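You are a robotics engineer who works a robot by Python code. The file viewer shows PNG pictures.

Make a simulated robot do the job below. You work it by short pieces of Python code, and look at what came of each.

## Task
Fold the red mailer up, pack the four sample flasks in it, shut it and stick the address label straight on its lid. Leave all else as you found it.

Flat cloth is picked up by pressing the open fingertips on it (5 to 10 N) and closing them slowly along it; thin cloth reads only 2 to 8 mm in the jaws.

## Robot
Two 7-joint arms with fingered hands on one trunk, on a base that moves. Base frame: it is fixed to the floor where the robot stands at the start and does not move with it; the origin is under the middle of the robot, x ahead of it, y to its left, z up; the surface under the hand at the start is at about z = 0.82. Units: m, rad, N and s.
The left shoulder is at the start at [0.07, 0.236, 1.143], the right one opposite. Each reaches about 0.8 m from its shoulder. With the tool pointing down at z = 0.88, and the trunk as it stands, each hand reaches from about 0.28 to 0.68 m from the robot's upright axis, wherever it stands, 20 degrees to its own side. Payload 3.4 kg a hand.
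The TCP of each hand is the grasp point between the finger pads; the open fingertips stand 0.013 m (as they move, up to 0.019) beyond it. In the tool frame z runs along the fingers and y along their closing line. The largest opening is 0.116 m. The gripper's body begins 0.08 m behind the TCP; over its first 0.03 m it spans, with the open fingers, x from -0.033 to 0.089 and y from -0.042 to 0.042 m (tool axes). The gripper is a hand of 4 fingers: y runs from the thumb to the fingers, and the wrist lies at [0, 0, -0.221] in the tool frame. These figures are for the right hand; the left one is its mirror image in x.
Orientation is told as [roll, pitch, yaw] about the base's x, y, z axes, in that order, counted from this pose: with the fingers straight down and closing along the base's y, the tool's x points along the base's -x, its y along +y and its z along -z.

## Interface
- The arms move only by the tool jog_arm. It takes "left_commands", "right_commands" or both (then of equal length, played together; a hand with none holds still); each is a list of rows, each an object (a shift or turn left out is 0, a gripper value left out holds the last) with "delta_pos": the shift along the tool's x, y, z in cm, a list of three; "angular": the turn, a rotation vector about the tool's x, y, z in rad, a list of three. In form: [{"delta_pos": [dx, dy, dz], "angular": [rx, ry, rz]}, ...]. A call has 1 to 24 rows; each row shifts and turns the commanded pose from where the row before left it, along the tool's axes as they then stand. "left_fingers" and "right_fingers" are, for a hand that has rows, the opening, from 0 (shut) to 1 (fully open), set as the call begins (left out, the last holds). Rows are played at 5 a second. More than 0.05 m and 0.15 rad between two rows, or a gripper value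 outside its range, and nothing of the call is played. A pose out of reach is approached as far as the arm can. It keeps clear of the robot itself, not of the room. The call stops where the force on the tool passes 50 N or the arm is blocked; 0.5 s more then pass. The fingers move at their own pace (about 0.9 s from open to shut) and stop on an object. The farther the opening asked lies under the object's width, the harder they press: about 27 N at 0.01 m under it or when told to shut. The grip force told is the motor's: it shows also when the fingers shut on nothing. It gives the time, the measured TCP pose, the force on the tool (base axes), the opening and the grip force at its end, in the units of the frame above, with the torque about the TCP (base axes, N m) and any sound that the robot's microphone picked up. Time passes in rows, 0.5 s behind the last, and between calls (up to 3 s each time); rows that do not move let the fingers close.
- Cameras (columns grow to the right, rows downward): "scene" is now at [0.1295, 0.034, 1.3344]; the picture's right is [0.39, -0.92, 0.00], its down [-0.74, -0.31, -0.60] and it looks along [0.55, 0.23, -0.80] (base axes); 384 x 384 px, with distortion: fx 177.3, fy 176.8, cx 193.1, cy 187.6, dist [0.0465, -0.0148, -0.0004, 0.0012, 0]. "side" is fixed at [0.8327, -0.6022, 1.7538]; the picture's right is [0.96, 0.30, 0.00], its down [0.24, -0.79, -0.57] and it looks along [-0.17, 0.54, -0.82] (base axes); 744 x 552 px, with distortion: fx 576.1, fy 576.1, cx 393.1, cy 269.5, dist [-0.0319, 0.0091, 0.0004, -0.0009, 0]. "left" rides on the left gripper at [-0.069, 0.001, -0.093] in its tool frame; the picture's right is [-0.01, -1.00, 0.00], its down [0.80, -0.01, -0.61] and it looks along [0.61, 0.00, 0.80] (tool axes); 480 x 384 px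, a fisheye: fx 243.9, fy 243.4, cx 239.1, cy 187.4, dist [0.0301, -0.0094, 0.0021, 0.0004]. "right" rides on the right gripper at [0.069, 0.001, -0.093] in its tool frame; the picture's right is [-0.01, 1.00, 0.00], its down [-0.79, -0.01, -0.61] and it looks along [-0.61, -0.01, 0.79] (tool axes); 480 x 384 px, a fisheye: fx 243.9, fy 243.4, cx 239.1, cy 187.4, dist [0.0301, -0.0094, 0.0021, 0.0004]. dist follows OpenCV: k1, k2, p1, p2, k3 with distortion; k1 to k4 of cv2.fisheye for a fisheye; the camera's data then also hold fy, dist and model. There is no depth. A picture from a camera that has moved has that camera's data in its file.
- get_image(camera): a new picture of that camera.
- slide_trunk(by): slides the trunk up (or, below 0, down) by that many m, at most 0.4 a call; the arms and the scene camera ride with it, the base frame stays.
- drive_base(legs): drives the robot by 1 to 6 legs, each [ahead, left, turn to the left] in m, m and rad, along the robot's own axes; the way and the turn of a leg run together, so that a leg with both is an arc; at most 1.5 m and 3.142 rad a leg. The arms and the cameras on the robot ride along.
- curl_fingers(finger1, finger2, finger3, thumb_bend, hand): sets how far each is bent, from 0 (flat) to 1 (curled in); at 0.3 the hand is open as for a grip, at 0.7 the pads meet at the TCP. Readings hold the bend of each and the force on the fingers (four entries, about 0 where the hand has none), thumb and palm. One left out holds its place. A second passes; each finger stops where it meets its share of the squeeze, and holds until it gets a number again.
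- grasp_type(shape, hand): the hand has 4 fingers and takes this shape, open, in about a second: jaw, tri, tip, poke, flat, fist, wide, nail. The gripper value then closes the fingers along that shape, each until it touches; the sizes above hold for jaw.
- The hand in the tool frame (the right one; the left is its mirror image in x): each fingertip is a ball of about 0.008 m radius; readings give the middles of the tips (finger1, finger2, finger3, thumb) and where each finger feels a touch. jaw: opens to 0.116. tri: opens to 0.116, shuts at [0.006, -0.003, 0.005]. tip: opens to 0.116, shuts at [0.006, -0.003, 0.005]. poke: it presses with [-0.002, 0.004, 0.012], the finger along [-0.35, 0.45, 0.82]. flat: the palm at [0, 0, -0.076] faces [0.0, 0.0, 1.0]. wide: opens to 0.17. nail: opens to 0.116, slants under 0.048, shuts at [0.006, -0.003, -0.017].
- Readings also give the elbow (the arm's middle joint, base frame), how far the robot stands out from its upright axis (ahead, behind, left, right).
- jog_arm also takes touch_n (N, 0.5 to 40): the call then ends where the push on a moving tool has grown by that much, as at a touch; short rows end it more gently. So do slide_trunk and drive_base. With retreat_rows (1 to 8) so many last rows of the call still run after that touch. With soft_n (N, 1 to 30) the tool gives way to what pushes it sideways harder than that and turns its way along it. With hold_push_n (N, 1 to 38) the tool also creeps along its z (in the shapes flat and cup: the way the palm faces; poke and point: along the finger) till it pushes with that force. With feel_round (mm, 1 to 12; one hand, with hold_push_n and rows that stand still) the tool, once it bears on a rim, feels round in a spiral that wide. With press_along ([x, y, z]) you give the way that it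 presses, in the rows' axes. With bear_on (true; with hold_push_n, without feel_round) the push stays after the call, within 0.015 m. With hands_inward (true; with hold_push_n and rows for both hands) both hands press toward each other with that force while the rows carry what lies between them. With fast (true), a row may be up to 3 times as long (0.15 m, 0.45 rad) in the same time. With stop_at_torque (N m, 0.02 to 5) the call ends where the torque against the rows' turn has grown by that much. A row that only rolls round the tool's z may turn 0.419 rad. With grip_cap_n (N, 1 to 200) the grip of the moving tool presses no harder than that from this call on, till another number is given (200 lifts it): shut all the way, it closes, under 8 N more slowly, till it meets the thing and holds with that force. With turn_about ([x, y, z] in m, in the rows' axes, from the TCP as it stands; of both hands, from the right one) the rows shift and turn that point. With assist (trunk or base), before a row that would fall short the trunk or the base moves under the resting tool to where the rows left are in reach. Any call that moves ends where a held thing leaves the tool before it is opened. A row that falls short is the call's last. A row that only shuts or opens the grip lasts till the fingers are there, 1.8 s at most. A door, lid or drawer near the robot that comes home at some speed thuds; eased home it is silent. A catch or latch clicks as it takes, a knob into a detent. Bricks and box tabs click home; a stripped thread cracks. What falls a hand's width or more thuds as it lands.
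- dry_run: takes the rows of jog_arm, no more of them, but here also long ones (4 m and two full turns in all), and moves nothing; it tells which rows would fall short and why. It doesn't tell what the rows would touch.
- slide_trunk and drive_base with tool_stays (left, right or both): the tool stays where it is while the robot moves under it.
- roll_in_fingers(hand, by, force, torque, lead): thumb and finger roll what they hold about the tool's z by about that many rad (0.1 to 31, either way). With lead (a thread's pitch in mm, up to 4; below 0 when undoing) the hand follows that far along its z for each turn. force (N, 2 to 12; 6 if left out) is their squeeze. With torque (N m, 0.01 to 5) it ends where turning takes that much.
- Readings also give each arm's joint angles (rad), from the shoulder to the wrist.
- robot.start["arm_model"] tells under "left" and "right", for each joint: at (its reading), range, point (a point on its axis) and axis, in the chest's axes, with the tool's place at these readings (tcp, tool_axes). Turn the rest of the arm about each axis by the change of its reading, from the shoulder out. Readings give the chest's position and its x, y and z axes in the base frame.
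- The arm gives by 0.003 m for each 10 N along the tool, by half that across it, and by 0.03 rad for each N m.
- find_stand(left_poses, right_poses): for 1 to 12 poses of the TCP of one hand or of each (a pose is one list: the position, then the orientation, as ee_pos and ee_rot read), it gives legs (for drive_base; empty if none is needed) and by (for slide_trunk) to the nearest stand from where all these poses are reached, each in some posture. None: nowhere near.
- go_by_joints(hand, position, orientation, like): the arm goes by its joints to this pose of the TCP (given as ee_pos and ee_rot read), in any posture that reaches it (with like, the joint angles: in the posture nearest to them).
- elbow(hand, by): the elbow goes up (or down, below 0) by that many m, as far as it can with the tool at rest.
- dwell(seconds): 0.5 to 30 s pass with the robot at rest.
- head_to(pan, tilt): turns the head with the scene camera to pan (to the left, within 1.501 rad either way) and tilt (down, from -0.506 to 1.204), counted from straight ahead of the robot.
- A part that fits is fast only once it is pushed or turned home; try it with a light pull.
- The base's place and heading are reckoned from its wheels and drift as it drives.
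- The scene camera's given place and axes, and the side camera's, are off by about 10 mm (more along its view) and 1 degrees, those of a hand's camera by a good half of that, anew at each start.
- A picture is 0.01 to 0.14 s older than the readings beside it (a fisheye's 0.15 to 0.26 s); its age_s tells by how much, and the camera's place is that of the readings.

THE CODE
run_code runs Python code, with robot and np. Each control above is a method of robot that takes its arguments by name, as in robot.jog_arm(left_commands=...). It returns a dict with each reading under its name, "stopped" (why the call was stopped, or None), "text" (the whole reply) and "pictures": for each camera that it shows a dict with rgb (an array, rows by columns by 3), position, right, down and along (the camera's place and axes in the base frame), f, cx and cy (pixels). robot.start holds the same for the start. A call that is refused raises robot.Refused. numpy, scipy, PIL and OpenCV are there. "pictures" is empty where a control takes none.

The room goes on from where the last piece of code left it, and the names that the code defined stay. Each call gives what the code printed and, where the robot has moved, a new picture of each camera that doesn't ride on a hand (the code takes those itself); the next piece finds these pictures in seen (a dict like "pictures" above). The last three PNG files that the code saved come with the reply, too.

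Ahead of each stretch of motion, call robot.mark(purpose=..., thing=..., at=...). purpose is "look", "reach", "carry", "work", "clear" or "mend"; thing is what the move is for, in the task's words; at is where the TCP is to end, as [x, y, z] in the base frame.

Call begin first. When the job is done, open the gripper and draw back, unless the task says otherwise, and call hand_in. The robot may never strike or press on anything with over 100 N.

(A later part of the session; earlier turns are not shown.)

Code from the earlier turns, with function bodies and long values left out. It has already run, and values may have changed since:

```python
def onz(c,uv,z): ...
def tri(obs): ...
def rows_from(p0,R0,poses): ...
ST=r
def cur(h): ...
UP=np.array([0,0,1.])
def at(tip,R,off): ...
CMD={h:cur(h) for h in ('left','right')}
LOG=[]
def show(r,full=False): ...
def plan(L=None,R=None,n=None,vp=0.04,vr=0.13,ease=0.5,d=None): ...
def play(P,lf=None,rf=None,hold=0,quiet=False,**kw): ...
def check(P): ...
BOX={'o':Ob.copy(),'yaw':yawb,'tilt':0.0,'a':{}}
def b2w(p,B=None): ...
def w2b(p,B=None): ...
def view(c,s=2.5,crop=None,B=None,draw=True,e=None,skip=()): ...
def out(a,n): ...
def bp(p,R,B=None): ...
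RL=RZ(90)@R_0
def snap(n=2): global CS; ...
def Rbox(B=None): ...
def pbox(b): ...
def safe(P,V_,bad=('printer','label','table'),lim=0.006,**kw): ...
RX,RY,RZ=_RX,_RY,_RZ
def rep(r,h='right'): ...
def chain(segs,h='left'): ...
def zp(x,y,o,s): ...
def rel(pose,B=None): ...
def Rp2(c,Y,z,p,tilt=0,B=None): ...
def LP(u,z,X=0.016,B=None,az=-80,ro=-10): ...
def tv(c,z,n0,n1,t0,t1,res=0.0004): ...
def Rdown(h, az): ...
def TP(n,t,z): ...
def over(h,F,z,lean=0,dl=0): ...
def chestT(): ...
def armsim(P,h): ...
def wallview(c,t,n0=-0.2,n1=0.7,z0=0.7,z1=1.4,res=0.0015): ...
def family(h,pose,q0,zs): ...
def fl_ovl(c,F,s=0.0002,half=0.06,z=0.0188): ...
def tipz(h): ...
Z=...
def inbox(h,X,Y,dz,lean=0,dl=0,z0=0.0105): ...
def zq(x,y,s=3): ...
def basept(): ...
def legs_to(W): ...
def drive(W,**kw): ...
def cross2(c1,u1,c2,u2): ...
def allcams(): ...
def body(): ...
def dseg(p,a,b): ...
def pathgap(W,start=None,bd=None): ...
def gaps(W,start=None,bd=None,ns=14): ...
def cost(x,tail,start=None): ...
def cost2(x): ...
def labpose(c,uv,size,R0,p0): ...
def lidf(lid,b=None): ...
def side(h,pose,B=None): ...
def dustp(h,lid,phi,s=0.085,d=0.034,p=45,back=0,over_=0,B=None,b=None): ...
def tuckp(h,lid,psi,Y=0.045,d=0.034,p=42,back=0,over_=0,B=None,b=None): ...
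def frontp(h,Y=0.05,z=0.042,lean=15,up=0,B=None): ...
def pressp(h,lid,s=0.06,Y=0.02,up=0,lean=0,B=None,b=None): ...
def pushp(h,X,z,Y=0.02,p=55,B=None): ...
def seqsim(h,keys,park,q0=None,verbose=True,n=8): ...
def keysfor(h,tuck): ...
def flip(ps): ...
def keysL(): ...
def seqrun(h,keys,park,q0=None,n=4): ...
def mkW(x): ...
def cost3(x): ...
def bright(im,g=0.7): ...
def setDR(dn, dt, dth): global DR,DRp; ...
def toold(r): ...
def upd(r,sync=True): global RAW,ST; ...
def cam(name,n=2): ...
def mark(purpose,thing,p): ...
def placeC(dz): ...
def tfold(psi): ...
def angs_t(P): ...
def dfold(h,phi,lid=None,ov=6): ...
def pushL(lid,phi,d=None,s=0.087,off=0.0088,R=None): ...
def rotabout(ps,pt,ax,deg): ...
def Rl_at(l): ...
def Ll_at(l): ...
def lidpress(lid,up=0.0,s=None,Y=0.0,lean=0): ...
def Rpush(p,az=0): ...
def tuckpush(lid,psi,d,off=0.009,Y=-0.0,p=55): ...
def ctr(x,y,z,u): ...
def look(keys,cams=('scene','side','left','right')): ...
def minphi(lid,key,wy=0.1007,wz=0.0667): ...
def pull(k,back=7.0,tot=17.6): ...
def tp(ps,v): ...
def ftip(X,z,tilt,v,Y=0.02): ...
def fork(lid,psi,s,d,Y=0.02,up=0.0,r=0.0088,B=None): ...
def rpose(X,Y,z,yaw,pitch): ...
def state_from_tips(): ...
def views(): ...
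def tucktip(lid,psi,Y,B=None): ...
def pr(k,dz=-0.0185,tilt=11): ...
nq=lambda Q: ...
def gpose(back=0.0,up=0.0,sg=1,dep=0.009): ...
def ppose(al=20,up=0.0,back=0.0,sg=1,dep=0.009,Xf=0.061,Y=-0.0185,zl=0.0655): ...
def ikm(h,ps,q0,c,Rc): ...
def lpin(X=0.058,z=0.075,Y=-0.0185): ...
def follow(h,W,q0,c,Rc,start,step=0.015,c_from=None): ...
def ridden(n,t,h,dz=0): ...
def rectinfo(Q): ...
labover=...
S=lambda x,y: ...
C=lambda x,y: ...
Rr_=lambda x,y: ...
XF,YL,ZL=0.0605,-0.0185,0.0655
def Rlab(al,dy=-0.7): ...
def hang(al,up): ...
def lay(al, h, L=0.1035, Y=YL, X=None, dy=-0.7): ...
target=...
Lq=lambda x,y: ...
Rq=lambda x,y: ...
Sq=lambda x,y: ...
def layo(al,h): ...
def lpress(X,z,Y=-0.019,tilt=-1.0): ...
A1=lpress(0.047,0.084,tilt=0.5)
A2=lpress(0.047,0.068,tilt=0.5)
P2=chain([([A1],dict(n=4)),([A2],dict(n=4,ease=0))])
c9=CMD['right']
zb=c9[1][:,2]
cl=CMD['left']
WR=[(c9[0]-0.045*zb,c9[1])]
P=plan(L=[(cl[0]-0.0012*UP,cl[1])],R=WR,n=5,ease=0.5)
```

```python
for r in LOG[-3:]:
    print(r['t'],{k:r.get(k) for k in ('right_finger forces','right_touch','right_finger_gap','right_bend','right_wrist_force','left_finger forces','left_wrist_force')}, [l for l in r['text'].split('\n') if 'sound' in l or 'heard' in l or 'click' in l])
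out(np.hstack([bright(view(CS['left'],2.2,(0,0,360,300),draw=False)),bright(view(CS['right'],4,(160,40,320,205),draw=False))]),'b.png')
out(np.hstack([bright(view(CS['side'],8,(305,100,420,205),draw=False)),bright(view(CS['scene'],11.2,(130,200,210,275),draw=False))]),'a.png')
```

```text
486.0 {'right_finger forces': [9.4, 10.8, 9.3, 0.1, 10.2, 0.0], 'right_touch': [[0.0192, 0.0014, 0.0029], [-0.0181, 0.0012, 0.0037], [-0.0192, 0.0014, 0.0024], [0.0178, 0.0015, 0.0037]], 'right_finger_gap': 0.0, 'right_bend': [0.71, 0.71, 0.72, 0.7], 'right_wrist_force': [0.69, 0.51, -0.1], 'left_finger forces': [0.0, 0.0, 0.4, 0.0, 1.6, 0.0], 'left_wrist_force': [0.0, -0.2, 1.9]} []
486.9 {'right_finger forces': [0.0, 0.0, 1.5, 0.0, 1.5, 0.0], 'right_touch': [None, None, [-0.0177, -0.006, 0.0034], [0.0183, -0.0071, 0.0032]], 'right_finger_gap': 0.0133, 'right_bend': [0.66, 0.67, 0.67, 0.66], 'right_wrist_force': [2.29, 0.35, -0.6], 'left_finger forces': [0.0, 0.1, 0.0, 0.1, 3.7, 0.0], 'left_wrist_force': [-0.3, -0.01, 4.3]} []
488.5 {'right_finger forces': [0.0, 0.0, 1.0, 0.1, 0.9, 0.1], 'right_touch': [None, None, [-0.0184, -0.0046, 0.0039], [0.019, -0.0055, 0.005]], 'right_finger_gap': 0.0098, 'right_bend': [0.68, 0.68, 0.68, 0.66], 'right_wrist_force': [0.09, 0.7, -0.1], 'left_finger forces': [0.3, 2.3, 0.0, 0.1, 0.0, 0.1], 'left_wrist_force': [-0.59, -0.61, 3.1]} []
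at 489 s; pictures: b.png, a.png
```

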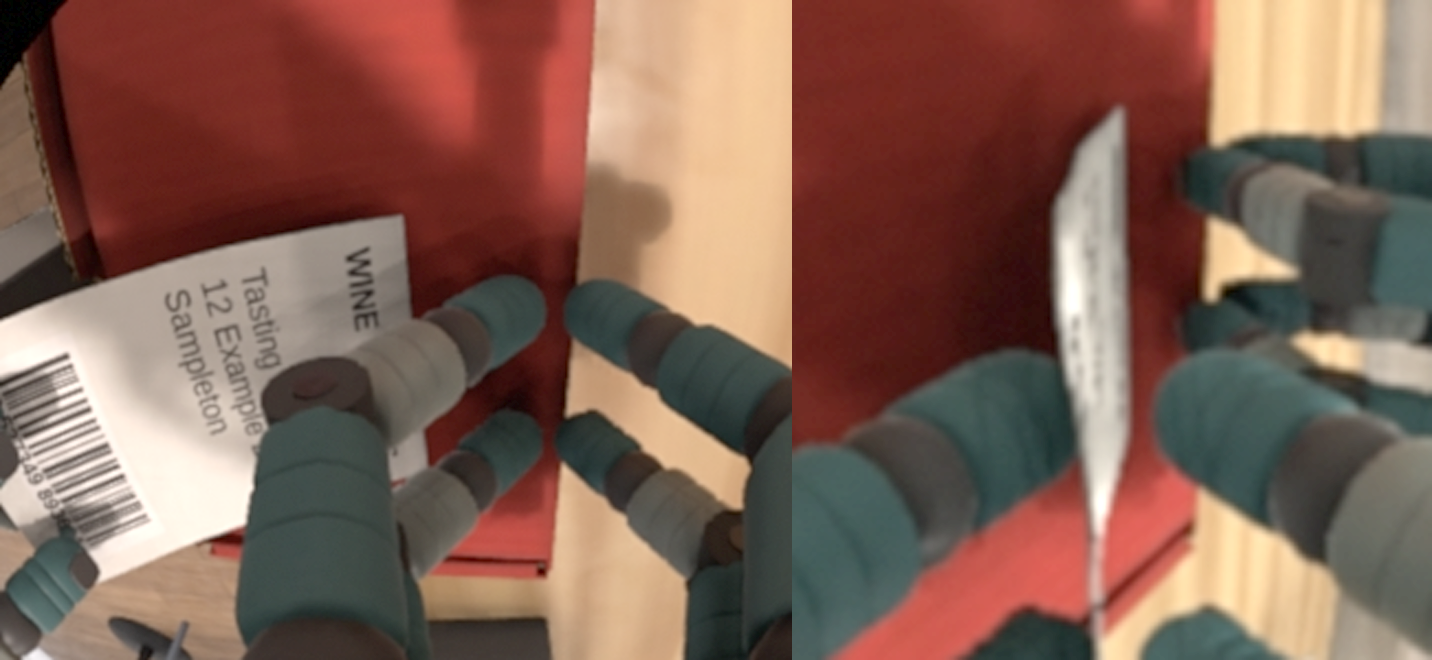

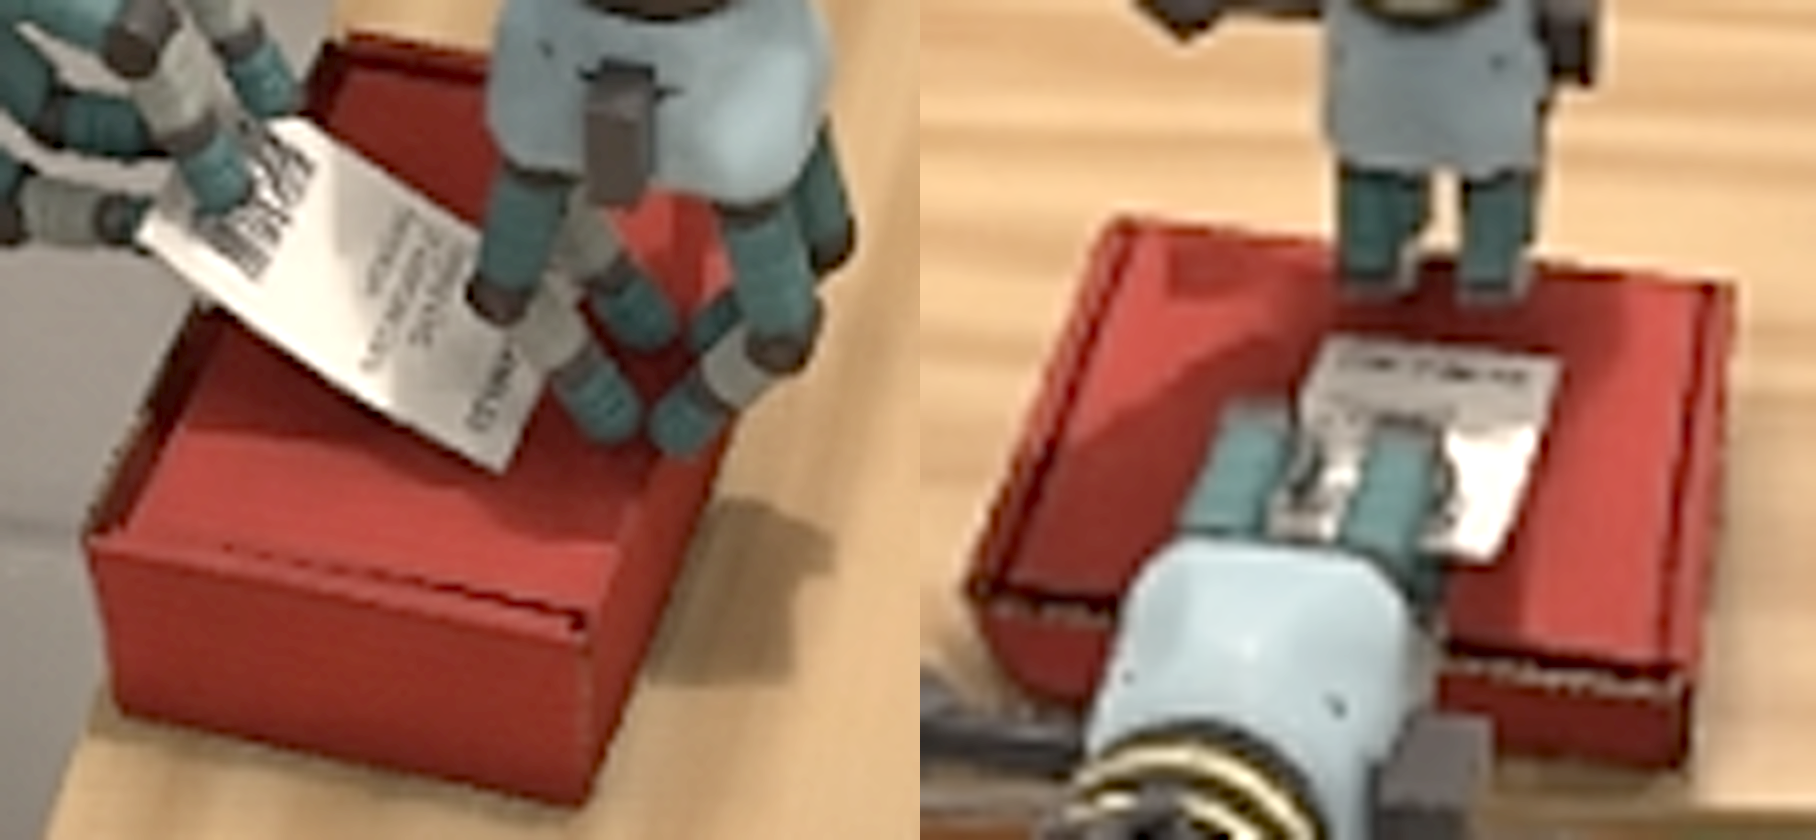

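```python
Lq=lambda x,y:zp(x,y,(0,0),2.2); Sq=lambda x,y:zp(x,y,(305,100),8); Cq=lambda x,y:zp(x-920,y,(130,200),11.2)
print('rear edge',(w2b(onz(CS['left'],np.array([Lq(594,2),Lq(580,240),Lq(556,500),Lq(549,560)]),0.8875))*1000).round(1))
print('front edge',(w2b(onz(CS['left'],np.array([Lq(52,10),Lq(75,150),Lq(105,275)]),0.884))*1000).round(1))
print('right edge',(w2b(onz(CS['left'],np.array([Lq(540,560),Lq(400,556),Lq(220,538)]),0.886))*1000).round(1))
print('side',(w2b(np.array([onz(CS['side'],Sq(338,68)[None],0.883),onz(CS['side'],Sq(575,597)[None],0.8865)]))*1000).round(1))
QC=np.array([onz(CS['scene'],Cq(*u)[None],z) for u,z in [((1012,580),0.884),((1137,232),0.8875),((1700,295),0.8875),((1655,655),0.884)]]); print('scene',(w2b(QC)*1000).round(1)); rectinfo(QC)
print('label far edge',(w2b(onz(CS['left'],np.array([Lq(402,214),Lq(425,470)]),0.8875))*1000).round(1))
```

```text
rear edge [[  52.5   62.9   65.7]
 [  51.8   11.1   65.7]
 [  49.9  -72.    65.7]
 [  48.9 -103.3   65.7]]
front edge [[-78.7  84.6  62.2]
 [-78.9  45.2  62.2]
 [-80.7   7.8  62.2]]
right edge [[  45.8 -105.3   64.2]
 [  -5.  -105.2   64.2]
 [ -79.5 -102.6   64.2]]
side [[-78.7  95.   61.2]
 [ 46.7 -96.   64.7]]
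scene [[ -76.6   96.    62.2]
 [  48.6   95.3   65.7]
 [  44.3 -100.5   65.7]
 [ -78.3  -98.4   62.2]]
centre [0.5096 0.2356 0.8858] sides [0.1251, 0.1226, 0.1944, 0.1959] yaws [-5.1, -5.8] [-5.3, -6.1]
label far edge [[ 12.4  17.4  65.7]
 [ 10.1 -59.8  65.7]]
at 489 s; pictures: none, as the robot has not moved
```

```python
BOX['o']=b2w([-0.0168,-0.001,0]); BOX['yaw']-=1.1; pbox(BOX)
print('pinch now',(w2b(CMD['right'][0]+0.005*CMD['right'][1][:,2])*1000).round(1))
def hang(al,up,dy=-0.2): return bp(*at([XF+0.001,YL-0.0005,ZL+up],Rlab(al,dy),[0.0006,-0.023*np.cos(np.radians(al)),0.102]))
H1=hang(22,0.010); print((w2b(H1[0]+0.005*H1[1][:,2])*1000).round(1))
Hm_=(H1[0]+Rbox()@np.array([-0.028,0,0.002]),H1[1])
P=plan(L=[lpress(0.056,0.125,tilt=-1.5)],R=[Hm_,H1],n=7); check(P)
if safe(P,{'left':0.03,'right':0.0},show=0.0):
    mark('mend','address label',H1[0])
    r=play(P,rf=0.0,hold=2,grip_cap_n=4); snap(4)
    out(np.hstack([labover(CS['right'],3,(100,0,350,256),target()),labover(CS['left'],2.5,(20,0,340,307),target())[:768]]) if False else labover(CS['left'],3,(0,0,400,320),target()),'b.png')
    out(np.hstack([labover(CS['side'],7.8,(305,100,420,200),target()),labover(CS['right'],3,(100,0,350,260),target())]),'a.png')
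```

```text
box n,t [0.5084 0.2366] dz 0.0005 yaw rel -5.9 tilt 0.0 roll 0.0 {'f': 85.5, 'efL': 90.0, 'efR': 90.0, 'b': 87.4, 'lid': 94.0, 'ebR': 90.0, 'tuck': 88.0, 'oR': 90.0, 'sR': 90.0, 'iR': 180.0, 'dL': 86.0, 'oL': 90.0, 'ebL': 90.0, 'sL': 90.0, 'iL': 180.0, 'dR': 86.0}
pinch now [-53.8 -18.5 119.5]
[-20.4 -19.3 131.6]
7 rows: every row is in reach
{'hands': (0.0148, 6, 'f+cmid', 'f+cmid')}
t: 490.8
left_ee_pos: [0.5557, 0.2576, 0.9523]
left_ee_rot: [-0.028, 0.0, 1.571]
left_wrist_force: [0.4, 0.1, -0.2]
left_mean force: [-0.12, -0.39, 0.27]
left_finger_gap: 0.0045
left_grasp_force: 0.0
left_finger forces: [0.0, 0.0, 0.0, 0.0, 0.1, 0.1]
left_joint angles: [1.717, 0.284, -1.995, 1.372, -1.374, 1.21, 0.906]
left_elbow: [0.3458, 0.4639, 1.2695]
right_ee_pos: [0.4737, 0.2579, 0.9543]
right_ee_rot: [1.185, -0.003, -1.574]
right_wrist_force: [-0.1, 0.1, 0.1]
right_mean force: [0.45, 0.58, 0.19]
right_finger_gap: 0.0043
right_grasp_force: 3.9
right_finger forces: [0.8, 2.0, 1.2, 0.1, 0.9, 0.0]
right_touch: [[0.0181, 0.0, 0.0028], [-0.0191, -0.0001, 0.0025], [-0.0179, -0.001, 0.0036], [0.0192, -0.0011, 0.0041]]
right_joint angles: [0.675, 0.016, -1.567, 1.721, -0.52, -1.803, 1.545]
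right_elbow: [0.31, -0.0437, 1.03]
left joints allow a turn about the tool's z of: [3.84, -2.094]
right joints allow a turn about the tool's z of: [1.745, -4.538]
left off plan mm [0.3 1.6 0.5] deg 0.2
right off plan mm [-0.7  2.  -1. ] deg 0.2
at 491 s; pictures: scene, side, b.png, a.png
```

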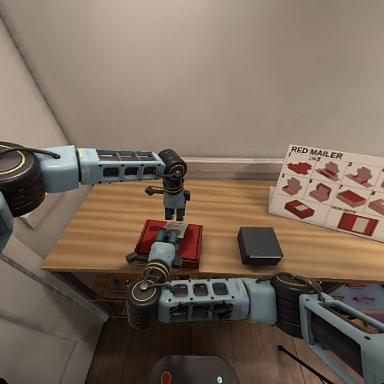

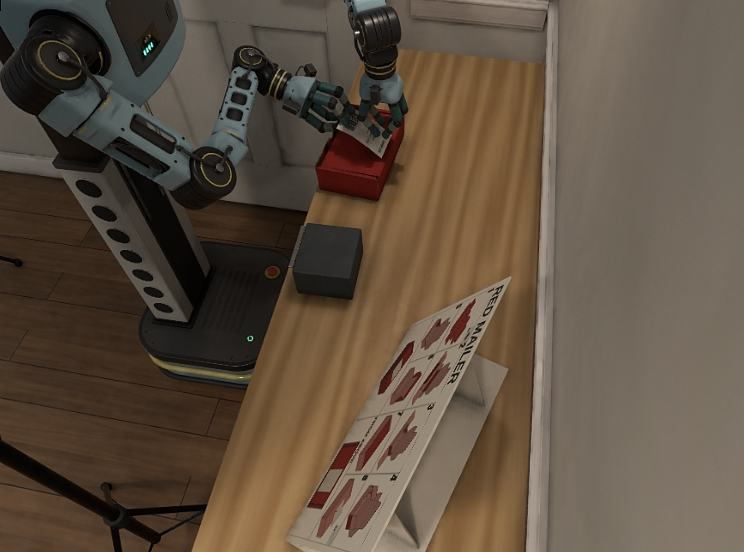

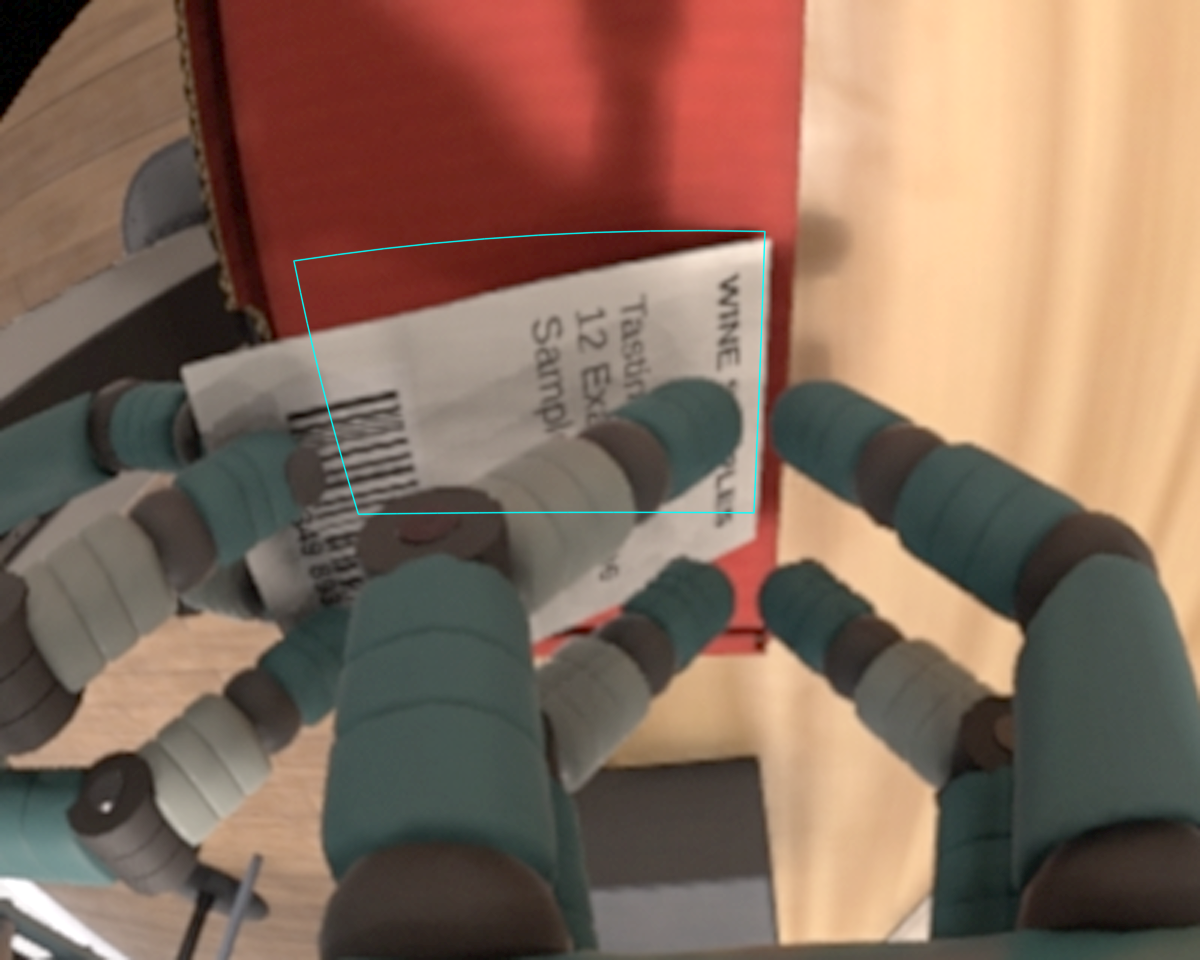

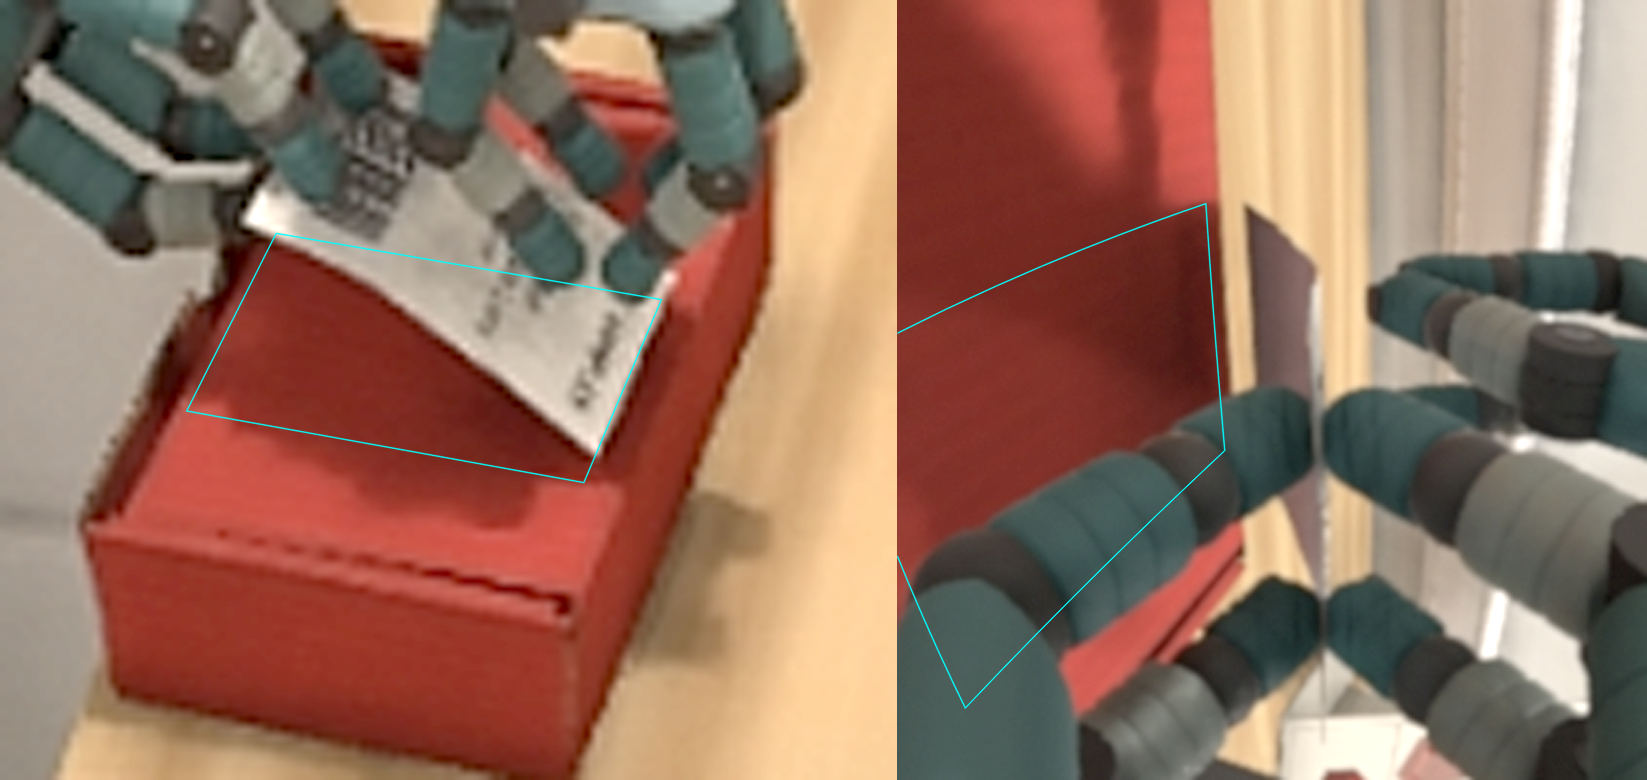

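```python
Lq=lambda x,y:zp(x,y,(0,0),3); Rq=lambda x,y:zp(x-897,y,(100,0),3); Sq=lambda x,y:zp(x,y,(305,100),7.8)
pFL,e=tri([(CS['left'],Lq(772,238)),(CS['right'],Rq(1245,202))]); print('far-left',(w2b(pFL)*1000).round(1),e)
pFR,e=tri([(CS['left'],Lq(755,538)),(CS['side'],Sq(598,459))]); print('far-right',(w2b(pFR)*1000).round(1),e)
print('far edge, left cam',(w2b(onz(CS['left'],np.array([Lq(772,238),Lq(765,400),Lq(755,538)]),pFL[2]))*1000).round(1))
print('lid rear edge',(w2b(onz(CS['left'],np.array([Lq(805,2),Lq(795,300),Lq(778,560),Lq(768,630)]),0.8875))*1000).round(1))
print('lid front edge',(w2b(onz(CS['left'],np.array([Lq(218,2),Lq(242,180),Lq(275,330)]),0.884))*1000).round(1))
print('lid right edge',(w2b(onz(CS['left'],np.array([Lq(760,630),Lq(725,630),Lq(560,630)]),0.886))*1000).round(1))
pNL,e=tri([(CS['left'],Lq(180,368)),(CS['right'],Rq(1321,355))]); print('near-left',(w2b(pNL)*1000).round(1),e)
p,R=cur('right'); print('pinch',(w2b(p+0.005*R[:,2])*1000).round(1),'tool',((pFL-p)@R*1000).round(1),((pFR-p)@R*1000).round(1),((pNL-p)@R*1000).round(1))
```

```text
far-left [61.1 20.1 76.9] [0.2, 0.2]
far-right [ 62.6 -57.3  75.5] [2.4, 2.4]
far edge, left cam [[ 61.1  20.3  76.9]
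 [ 61.  -17.7  76.9]
 [ 60.1 -57.   76.9]]
lid rear edge [[  67.5   71.1   65.7]
 [  68.2    3.2   65.7]
 [  68.1  -72.8   65.7]
 [  66.7 -100.    65.7]]
lid front edge [[-65.3  87.9  62.2]
 [-65.2  42.3  62.2]
 [-64.9   1.7  62.2]]
lid right edge [[  64.4 -101.3   64.2]
 [  53.5 -101.1   64.2]
 [   1.9 -100.6   64.2]]
near-left [-36.9  20.4 136. ] [0.0, 0.0]
pinch [-21.1 -17.3 130.6] tool [ 37.7 -18.8 101.3] [-39.7 -19.6 103.4] [ 37.6  -0.9 -11.8]
at 491 s; pictures: none, as the robot has not moved
```

```python
c8=CMD['right']
K1=(c8[0]+Rbox()@np.array([-0.001,0,-0.011]),c8[1])
def layo(al,h): p,R=lay(al,h,L=0.0995,Y=-0.0202,X=0.0598,dy=-0.2); return p+Rbox()@np.array([0.001,-0.001,0.0005]),R
K2=layo(26,0.042); K3=layo(31,0.031)
for k in (c8,K1,K2,K3): print((w2b(k[0]+0.005*k[1][:,2])*1000).round(1))
PR=chain([([K1],dict(n=2,ease=0.3)),([K2,K3],dict(n=5,ease=0.4))],'right')
PL_=plan(L=[lpress(0.0465,0.090,tilt=-1.2)],n=7)
P={'left':PL_['left'],'right':PR['right']}
if check(P) and safe(P,{'left':0.03,'right':0.0},show=0.008):
    r=play(P,hold=1); snap(4)
    out(labover(CS['left'],3,(0,0,400,320),target()),'b.png')
    out(np.hstack([labover(CS['side'],7.8,(305,100,420,200),target()),labover(CS['right'],3,(100,0,350,260),target())]),'a.png')
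```

```text
[-20.4 -19.3 131.6]
[-21.4 -19.3 120.6]
[-28.2 -19.5 108. ]
[-32.5 -19.5  97. ]
7 rows: every row is in reach
{'hands': (0.0146, 1, 'f+cmid', 'f+cmid'), 'r f:f-omid': (0.0039, 6), 'r f:f-cmid': (0.0072, 6)}
t: 492.6
left_ee_pos: [0.5459, 0.2555, 0.9169]
left_ee_rot: [-0.026, 0.0, 1.571]
left_wrist_force: [-0.1, 0.5, 0.2]
left_finger_gap: 0.0045
left_grasp_force: 0.0
left_finger forces: [0.1, 0.1, 0.1, 0.0, 0.1, 0.1]
left_joint angles: [1.663, 0.283, -2.03, 1.393, -1.422, 1.147, 0.942]
left_elbow: [0.3473, 0.4641, 1.2556]
right_ee_pos: [0.462, 0.2576, 0.922]
right_ee_rot: [1.03, -0.005, -1.576]
right_wrist_force: [-0.9, 0.3, -0.1]
right_finger_gap: 0.0047
right_grasp_force: 3.8
right_finger forces: [0.9, 1.8, 1.3, 0.0, 0.9, 0.1]
right_touch: [[0.0177, 0.0001, 0.0035], [-0.0182, -0.0004, 0.0031], [-0.0192, -0.0008, 0.0028], [0.0194, -0.0008, 0.0031]]
right_joint angles: [0.614, 0.016, -1.513, 1.705, -0.426, -1.766, 1.531]
right_elbow: [0.2965, -0.0445, 1.0187]
left joints allow a turn about the tool's z of: [3.84, -2.094]
right joints allow a turn about the tool's z of: [1.745, -4.712]
left off plan mm [ 0.1 -0.5  0.1] deg 0.3
right off plan mm [-0.7  1.8  0.6] deg 0.3
at 493 s; pictures: scene, side, b.png, a.png
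```

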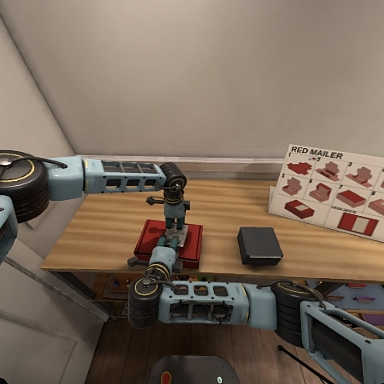

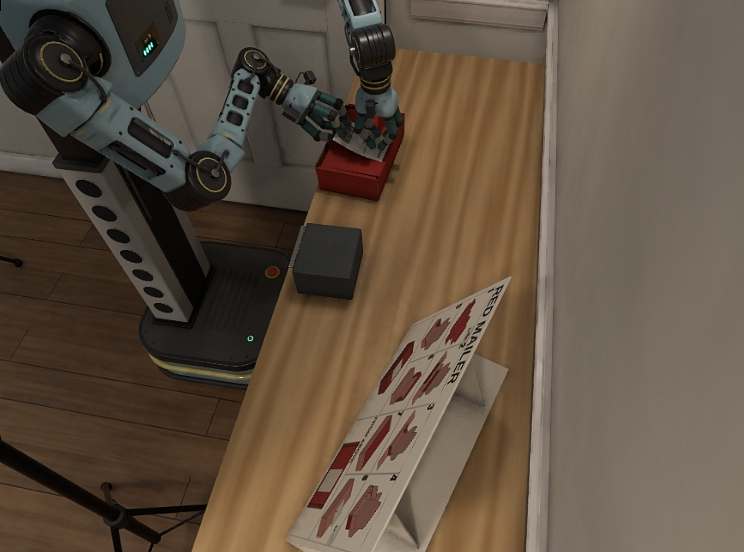

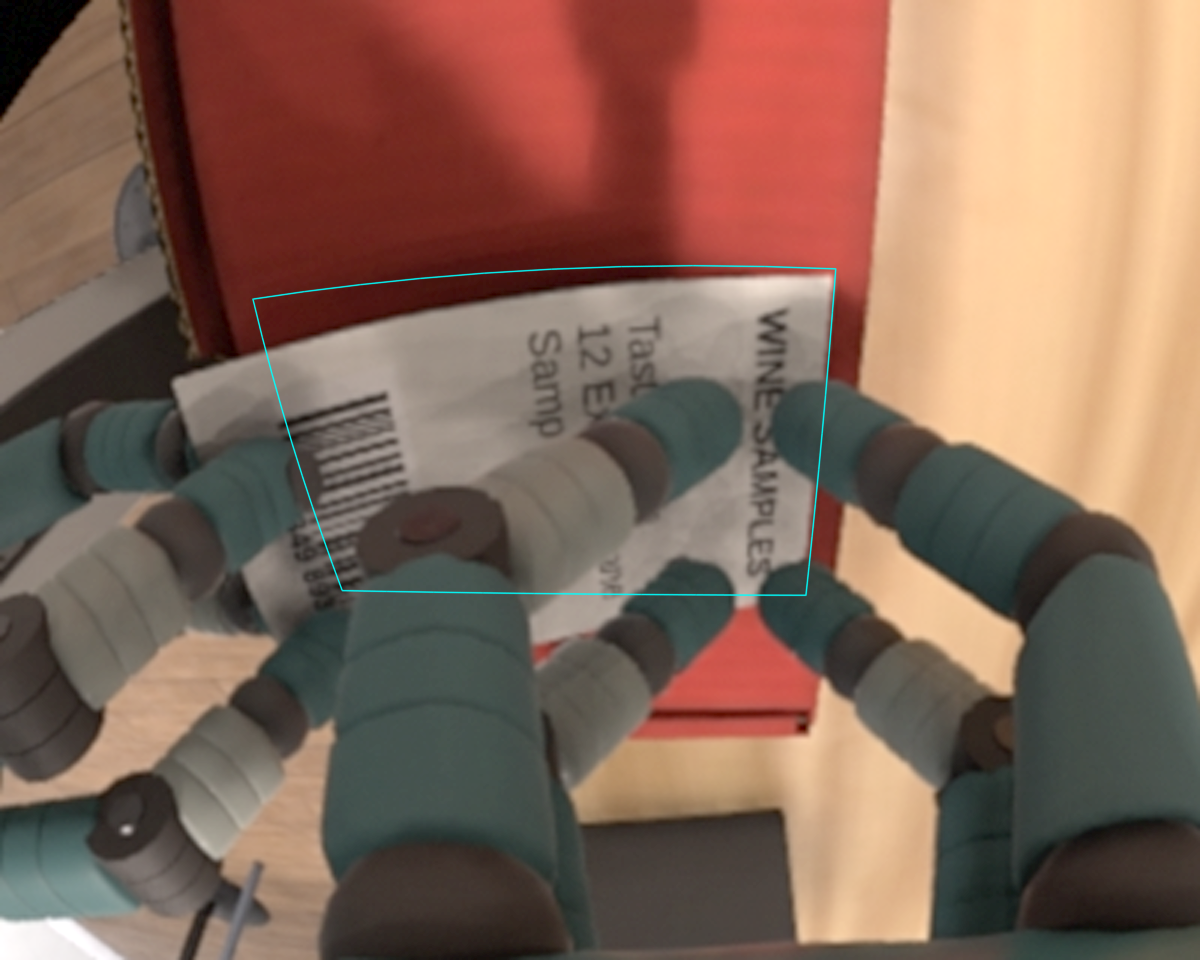

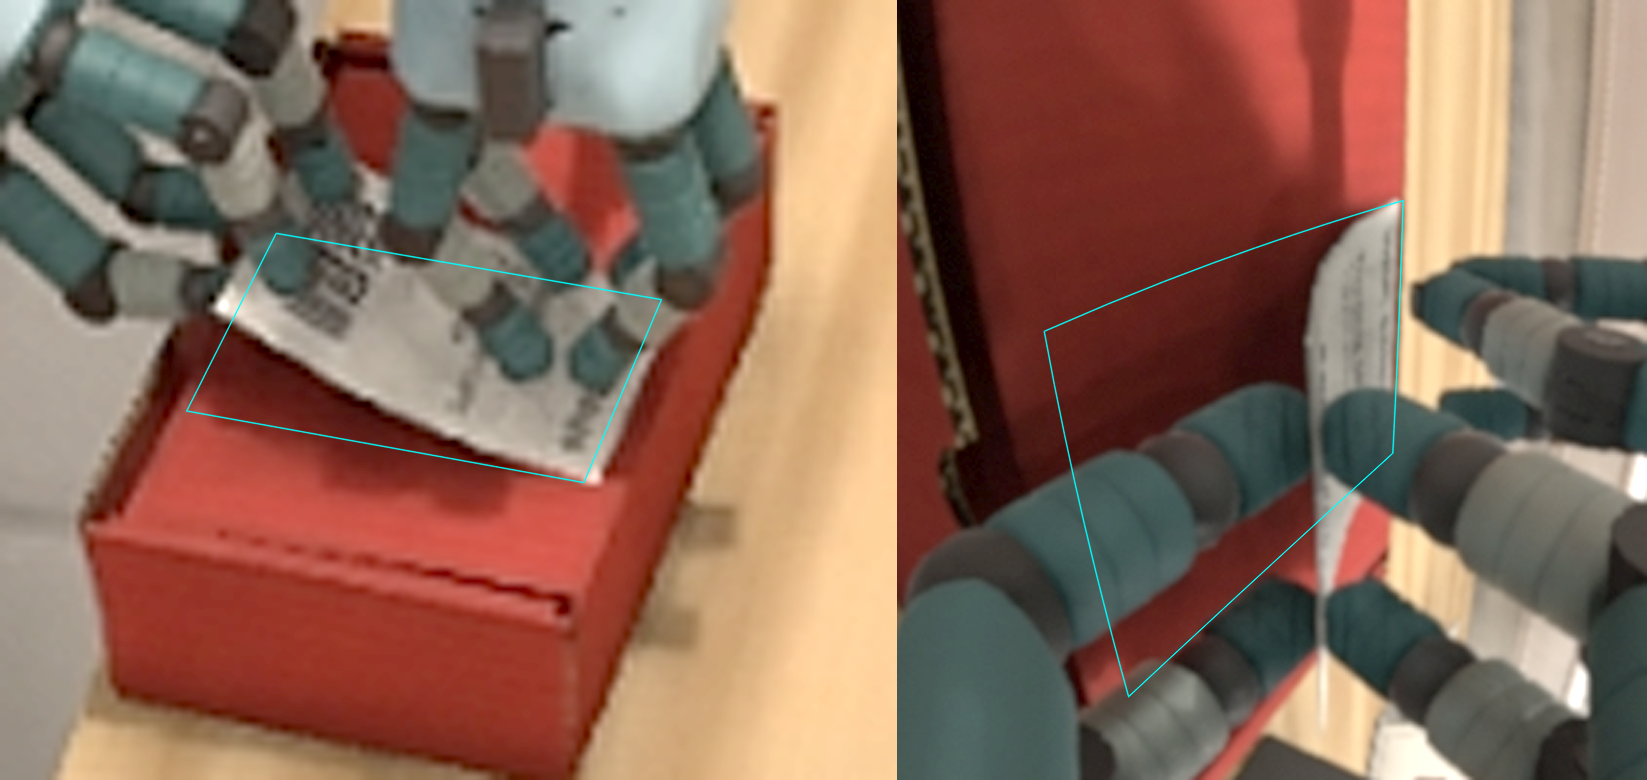

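```python
A2=lpress(0.0465,0.0745,tilt=-1.2)
mark('work','address label',lpress(0.0465,0.074)[0])
r=play(plan(L=[A2],n=3),quiet=True,grip_cap_n=200); print(r['stopped'],r['left_wrist_force'])
r=upd(robot.jog_arm(left_commands=Z*7,hold_push_n=20,bear_on=True),False); show(r); CMD['left']=cur('left'); rep(ST,'left'); snap(4)
out(labover(CS['left'],3,(0,0,400,320),target()),'b.png')
out(np.hstack([labover(CS['side'],7.8,(305,100,420,200),target()),labover(CS['right'],3,(100,0,350,260),target())]),'a.png')
```

```text
None [-0.2, -0.0, 1.3]
t: 495.7
left_ee_pos: [0.5472, 0.257, 0.8988]
left_ee_rot: [-0.032, 0.004, 1.571]
left_wrist_force: [2.8, 0.7, 18.0]
left_mean force: [1.52, 1.41, 15.62]
left_still pressing with: 20
left_finger_gap: 0.0063
left_grasp_force: 7.8
left_finger forces: [0.0, 0.1, 0.0, 0.0, 12.5, 0.0]
left_touch: [-, -, -, [-0.019, -0.0062, 0.0086]]
left_joint angles: [1.623, 0.267, -2.039, 1.349, -1.436, 1.121, 0.927]
left_elbow: [0.3477, 0.4579, 1.2434]
right_ee_pos: [0.4617, 0.2577, 0.9222]
right_ee_rot: [1.028, -0.003, -1.573]
right_wrist_force: [0.7, 0.5, -0.9]
right_mean force: [1.34, 0.18, -0.51]
right_finger_gap: 0.0047
right_grasp_force: 4.3
right_finger forces: [0.8, 1.7, 1.2, 0.1, 0.9, 0.0]
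right_touch: [[0.0184, -0.0008, 0.0029], [-0.0188, -0.0011, 0.0032], [-0.0201, -0.0006, 0.0036], [0.0196, -0.0005, 0.0038]]
right_joint angles: [0.614, 0.016, -1.511, 1.703, -0.424, -1.763, 1.531]
right_elbow: [0.2956, -0.0462, 1.0182]
left joints allow a turn about the tool's z of: [3.84, -2.094]
left tips [[42.6, 0.8, 74.0], [41.7, -37.2, 73.7], [53.5, -36.9, 74.8], [54.1, 1.2, 73.8]] F [ 1.5  1.4 15.6] [0.72, 0.71, 0.72, 0.68]
at 496 s; pictures: scene, side, b.png, a.png
```

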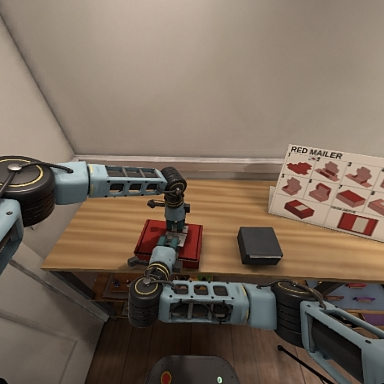

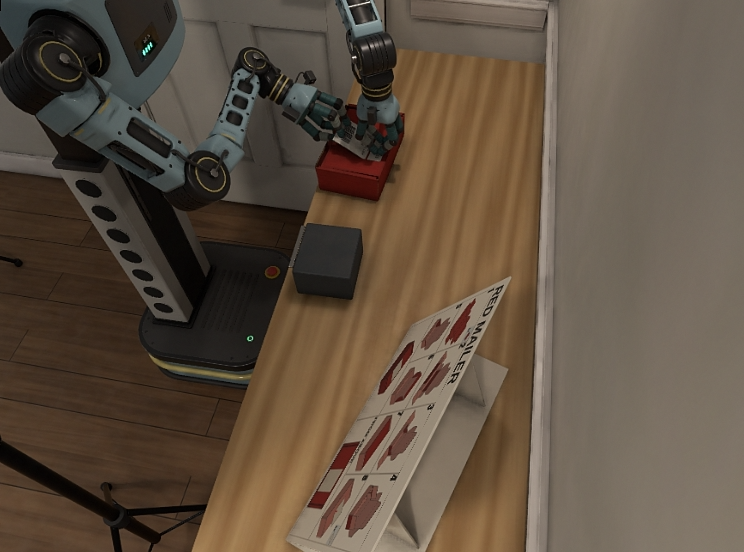

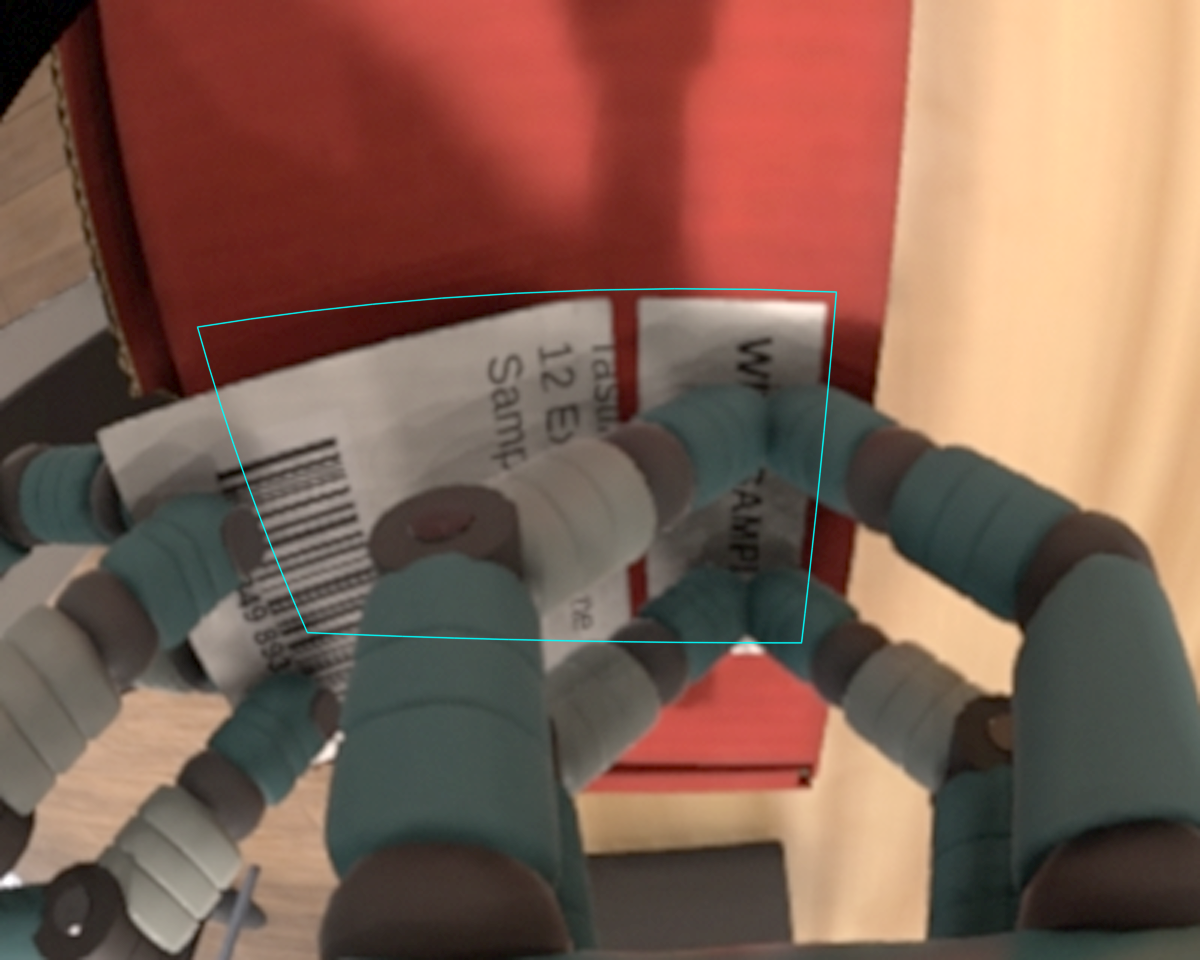

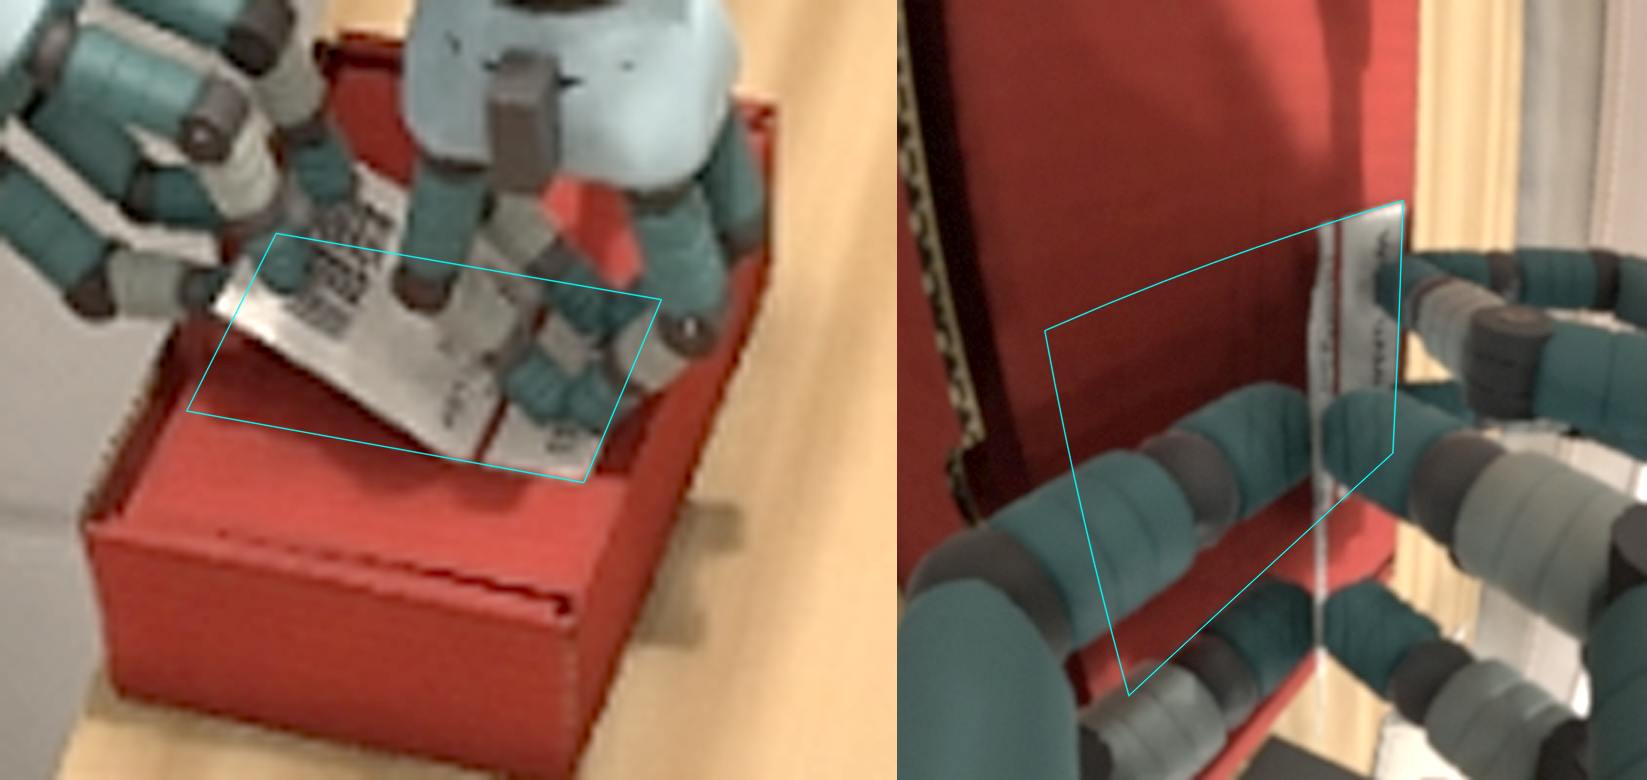

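```python
c9=cur('right'); CMD['right']=c9; Xw=Rbox()@np.array([1.,0,0])
mark('clear','address label',c9[0]-0.03*Xw)
r=upd(robot.jog_arm(right_commands=Z,right_fingers=0.1),False); print(r['stopped'],r['right_finger forces'],r['right_mean force'],r['left_mean force'])
r=play(plan(R=[(c9[0]-0.008*Xw,c9[1])],n=4,ease=0),hold=2,touch_n=8); rep(ST,'left'); rep(ST,'right'); snap(4)
out(labover(CS['left'],3,(0,0,400,320),target()),'b.png')
out(np.hstack([labover(CS['side'],7.8,(305,100,420,200),target()),labover(CS['right'],3,(100,0,350,260),target())]),'a.png')
```

```text
None [0.0, 0.1, 0.8, 0.0, 0.8, 0.1] [0.87, -0.01, -0.54] [2.62, 1.13, 19.51]
t: 498.4
left_ee_pos: [0.5474, 0.2558, 0.8985]
left_ee_rot: [-0.027, 0.001, 1.573]
left_wrist_force: [0.4, 0.6, 18.9]
left_mean force: [-0.9, 1.33, 18.57]
left_still pressing with: 20
left_finger_gap: 0.0064
left_grasp_force: 7.9
left_finger forces: [0.0, 0.2, 0.0, 0.1, 0.1, 0.0]
left_joint angles: [1.621, 0.265, -2.039, 1.349, -1.435, 1.124, 0.925]
left_elbow: [0.3482, 0.4605, 1.2447]
right_ee_pos: [0.4538, 0.2577, 0.9211]
right_ee_rot: [1.032, -0.001, -1.577]
right_wrist_force: [3.4, -0.1, -1.2]
right_mean force: [5.4, -0.12, -2.38]
right_finger_gap: 0.0111
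right_grasp_force: 0.1
right_finger forces: [0.1, 0.1, 0.4, 0.1, 0.1, 0.1]
right_touch: [-, -, [-0.0237, -0.0049, 0.0051], -]
right_joint angles: [0.623, 0.014, -1.538, 1.716, -0.417, -1.785, 1.55]
right_elbow: [0.2971, -0.0452, 1.0222]
right joints allow a turn about the tool's z of: [1.745, -5.411]
right off plan mm [ 0.1 -0.  -1.1] deg 0.3
left tips [[42.7, -0.4, 73.7], [40.7, -37.7, 74.4], [52.6, -38.2, 75.0], [54.7, 0.1, 75.0]] F [-0.9  1.3 18.6] [0.72, 0.71, 0.72, 0.69]
right tips [[-39.5, 1.2, 104.5], [-38.2, -36.6, 105.4], [-48.4, -36.5, 86.6], [-48.7, 0.6, 88.8]] F [ 5.4 -0.1 -2.4] [0.7, 0.7, 0.68, 0.66]
at 498 s; pictures: scene, side, b.png, a.png
```

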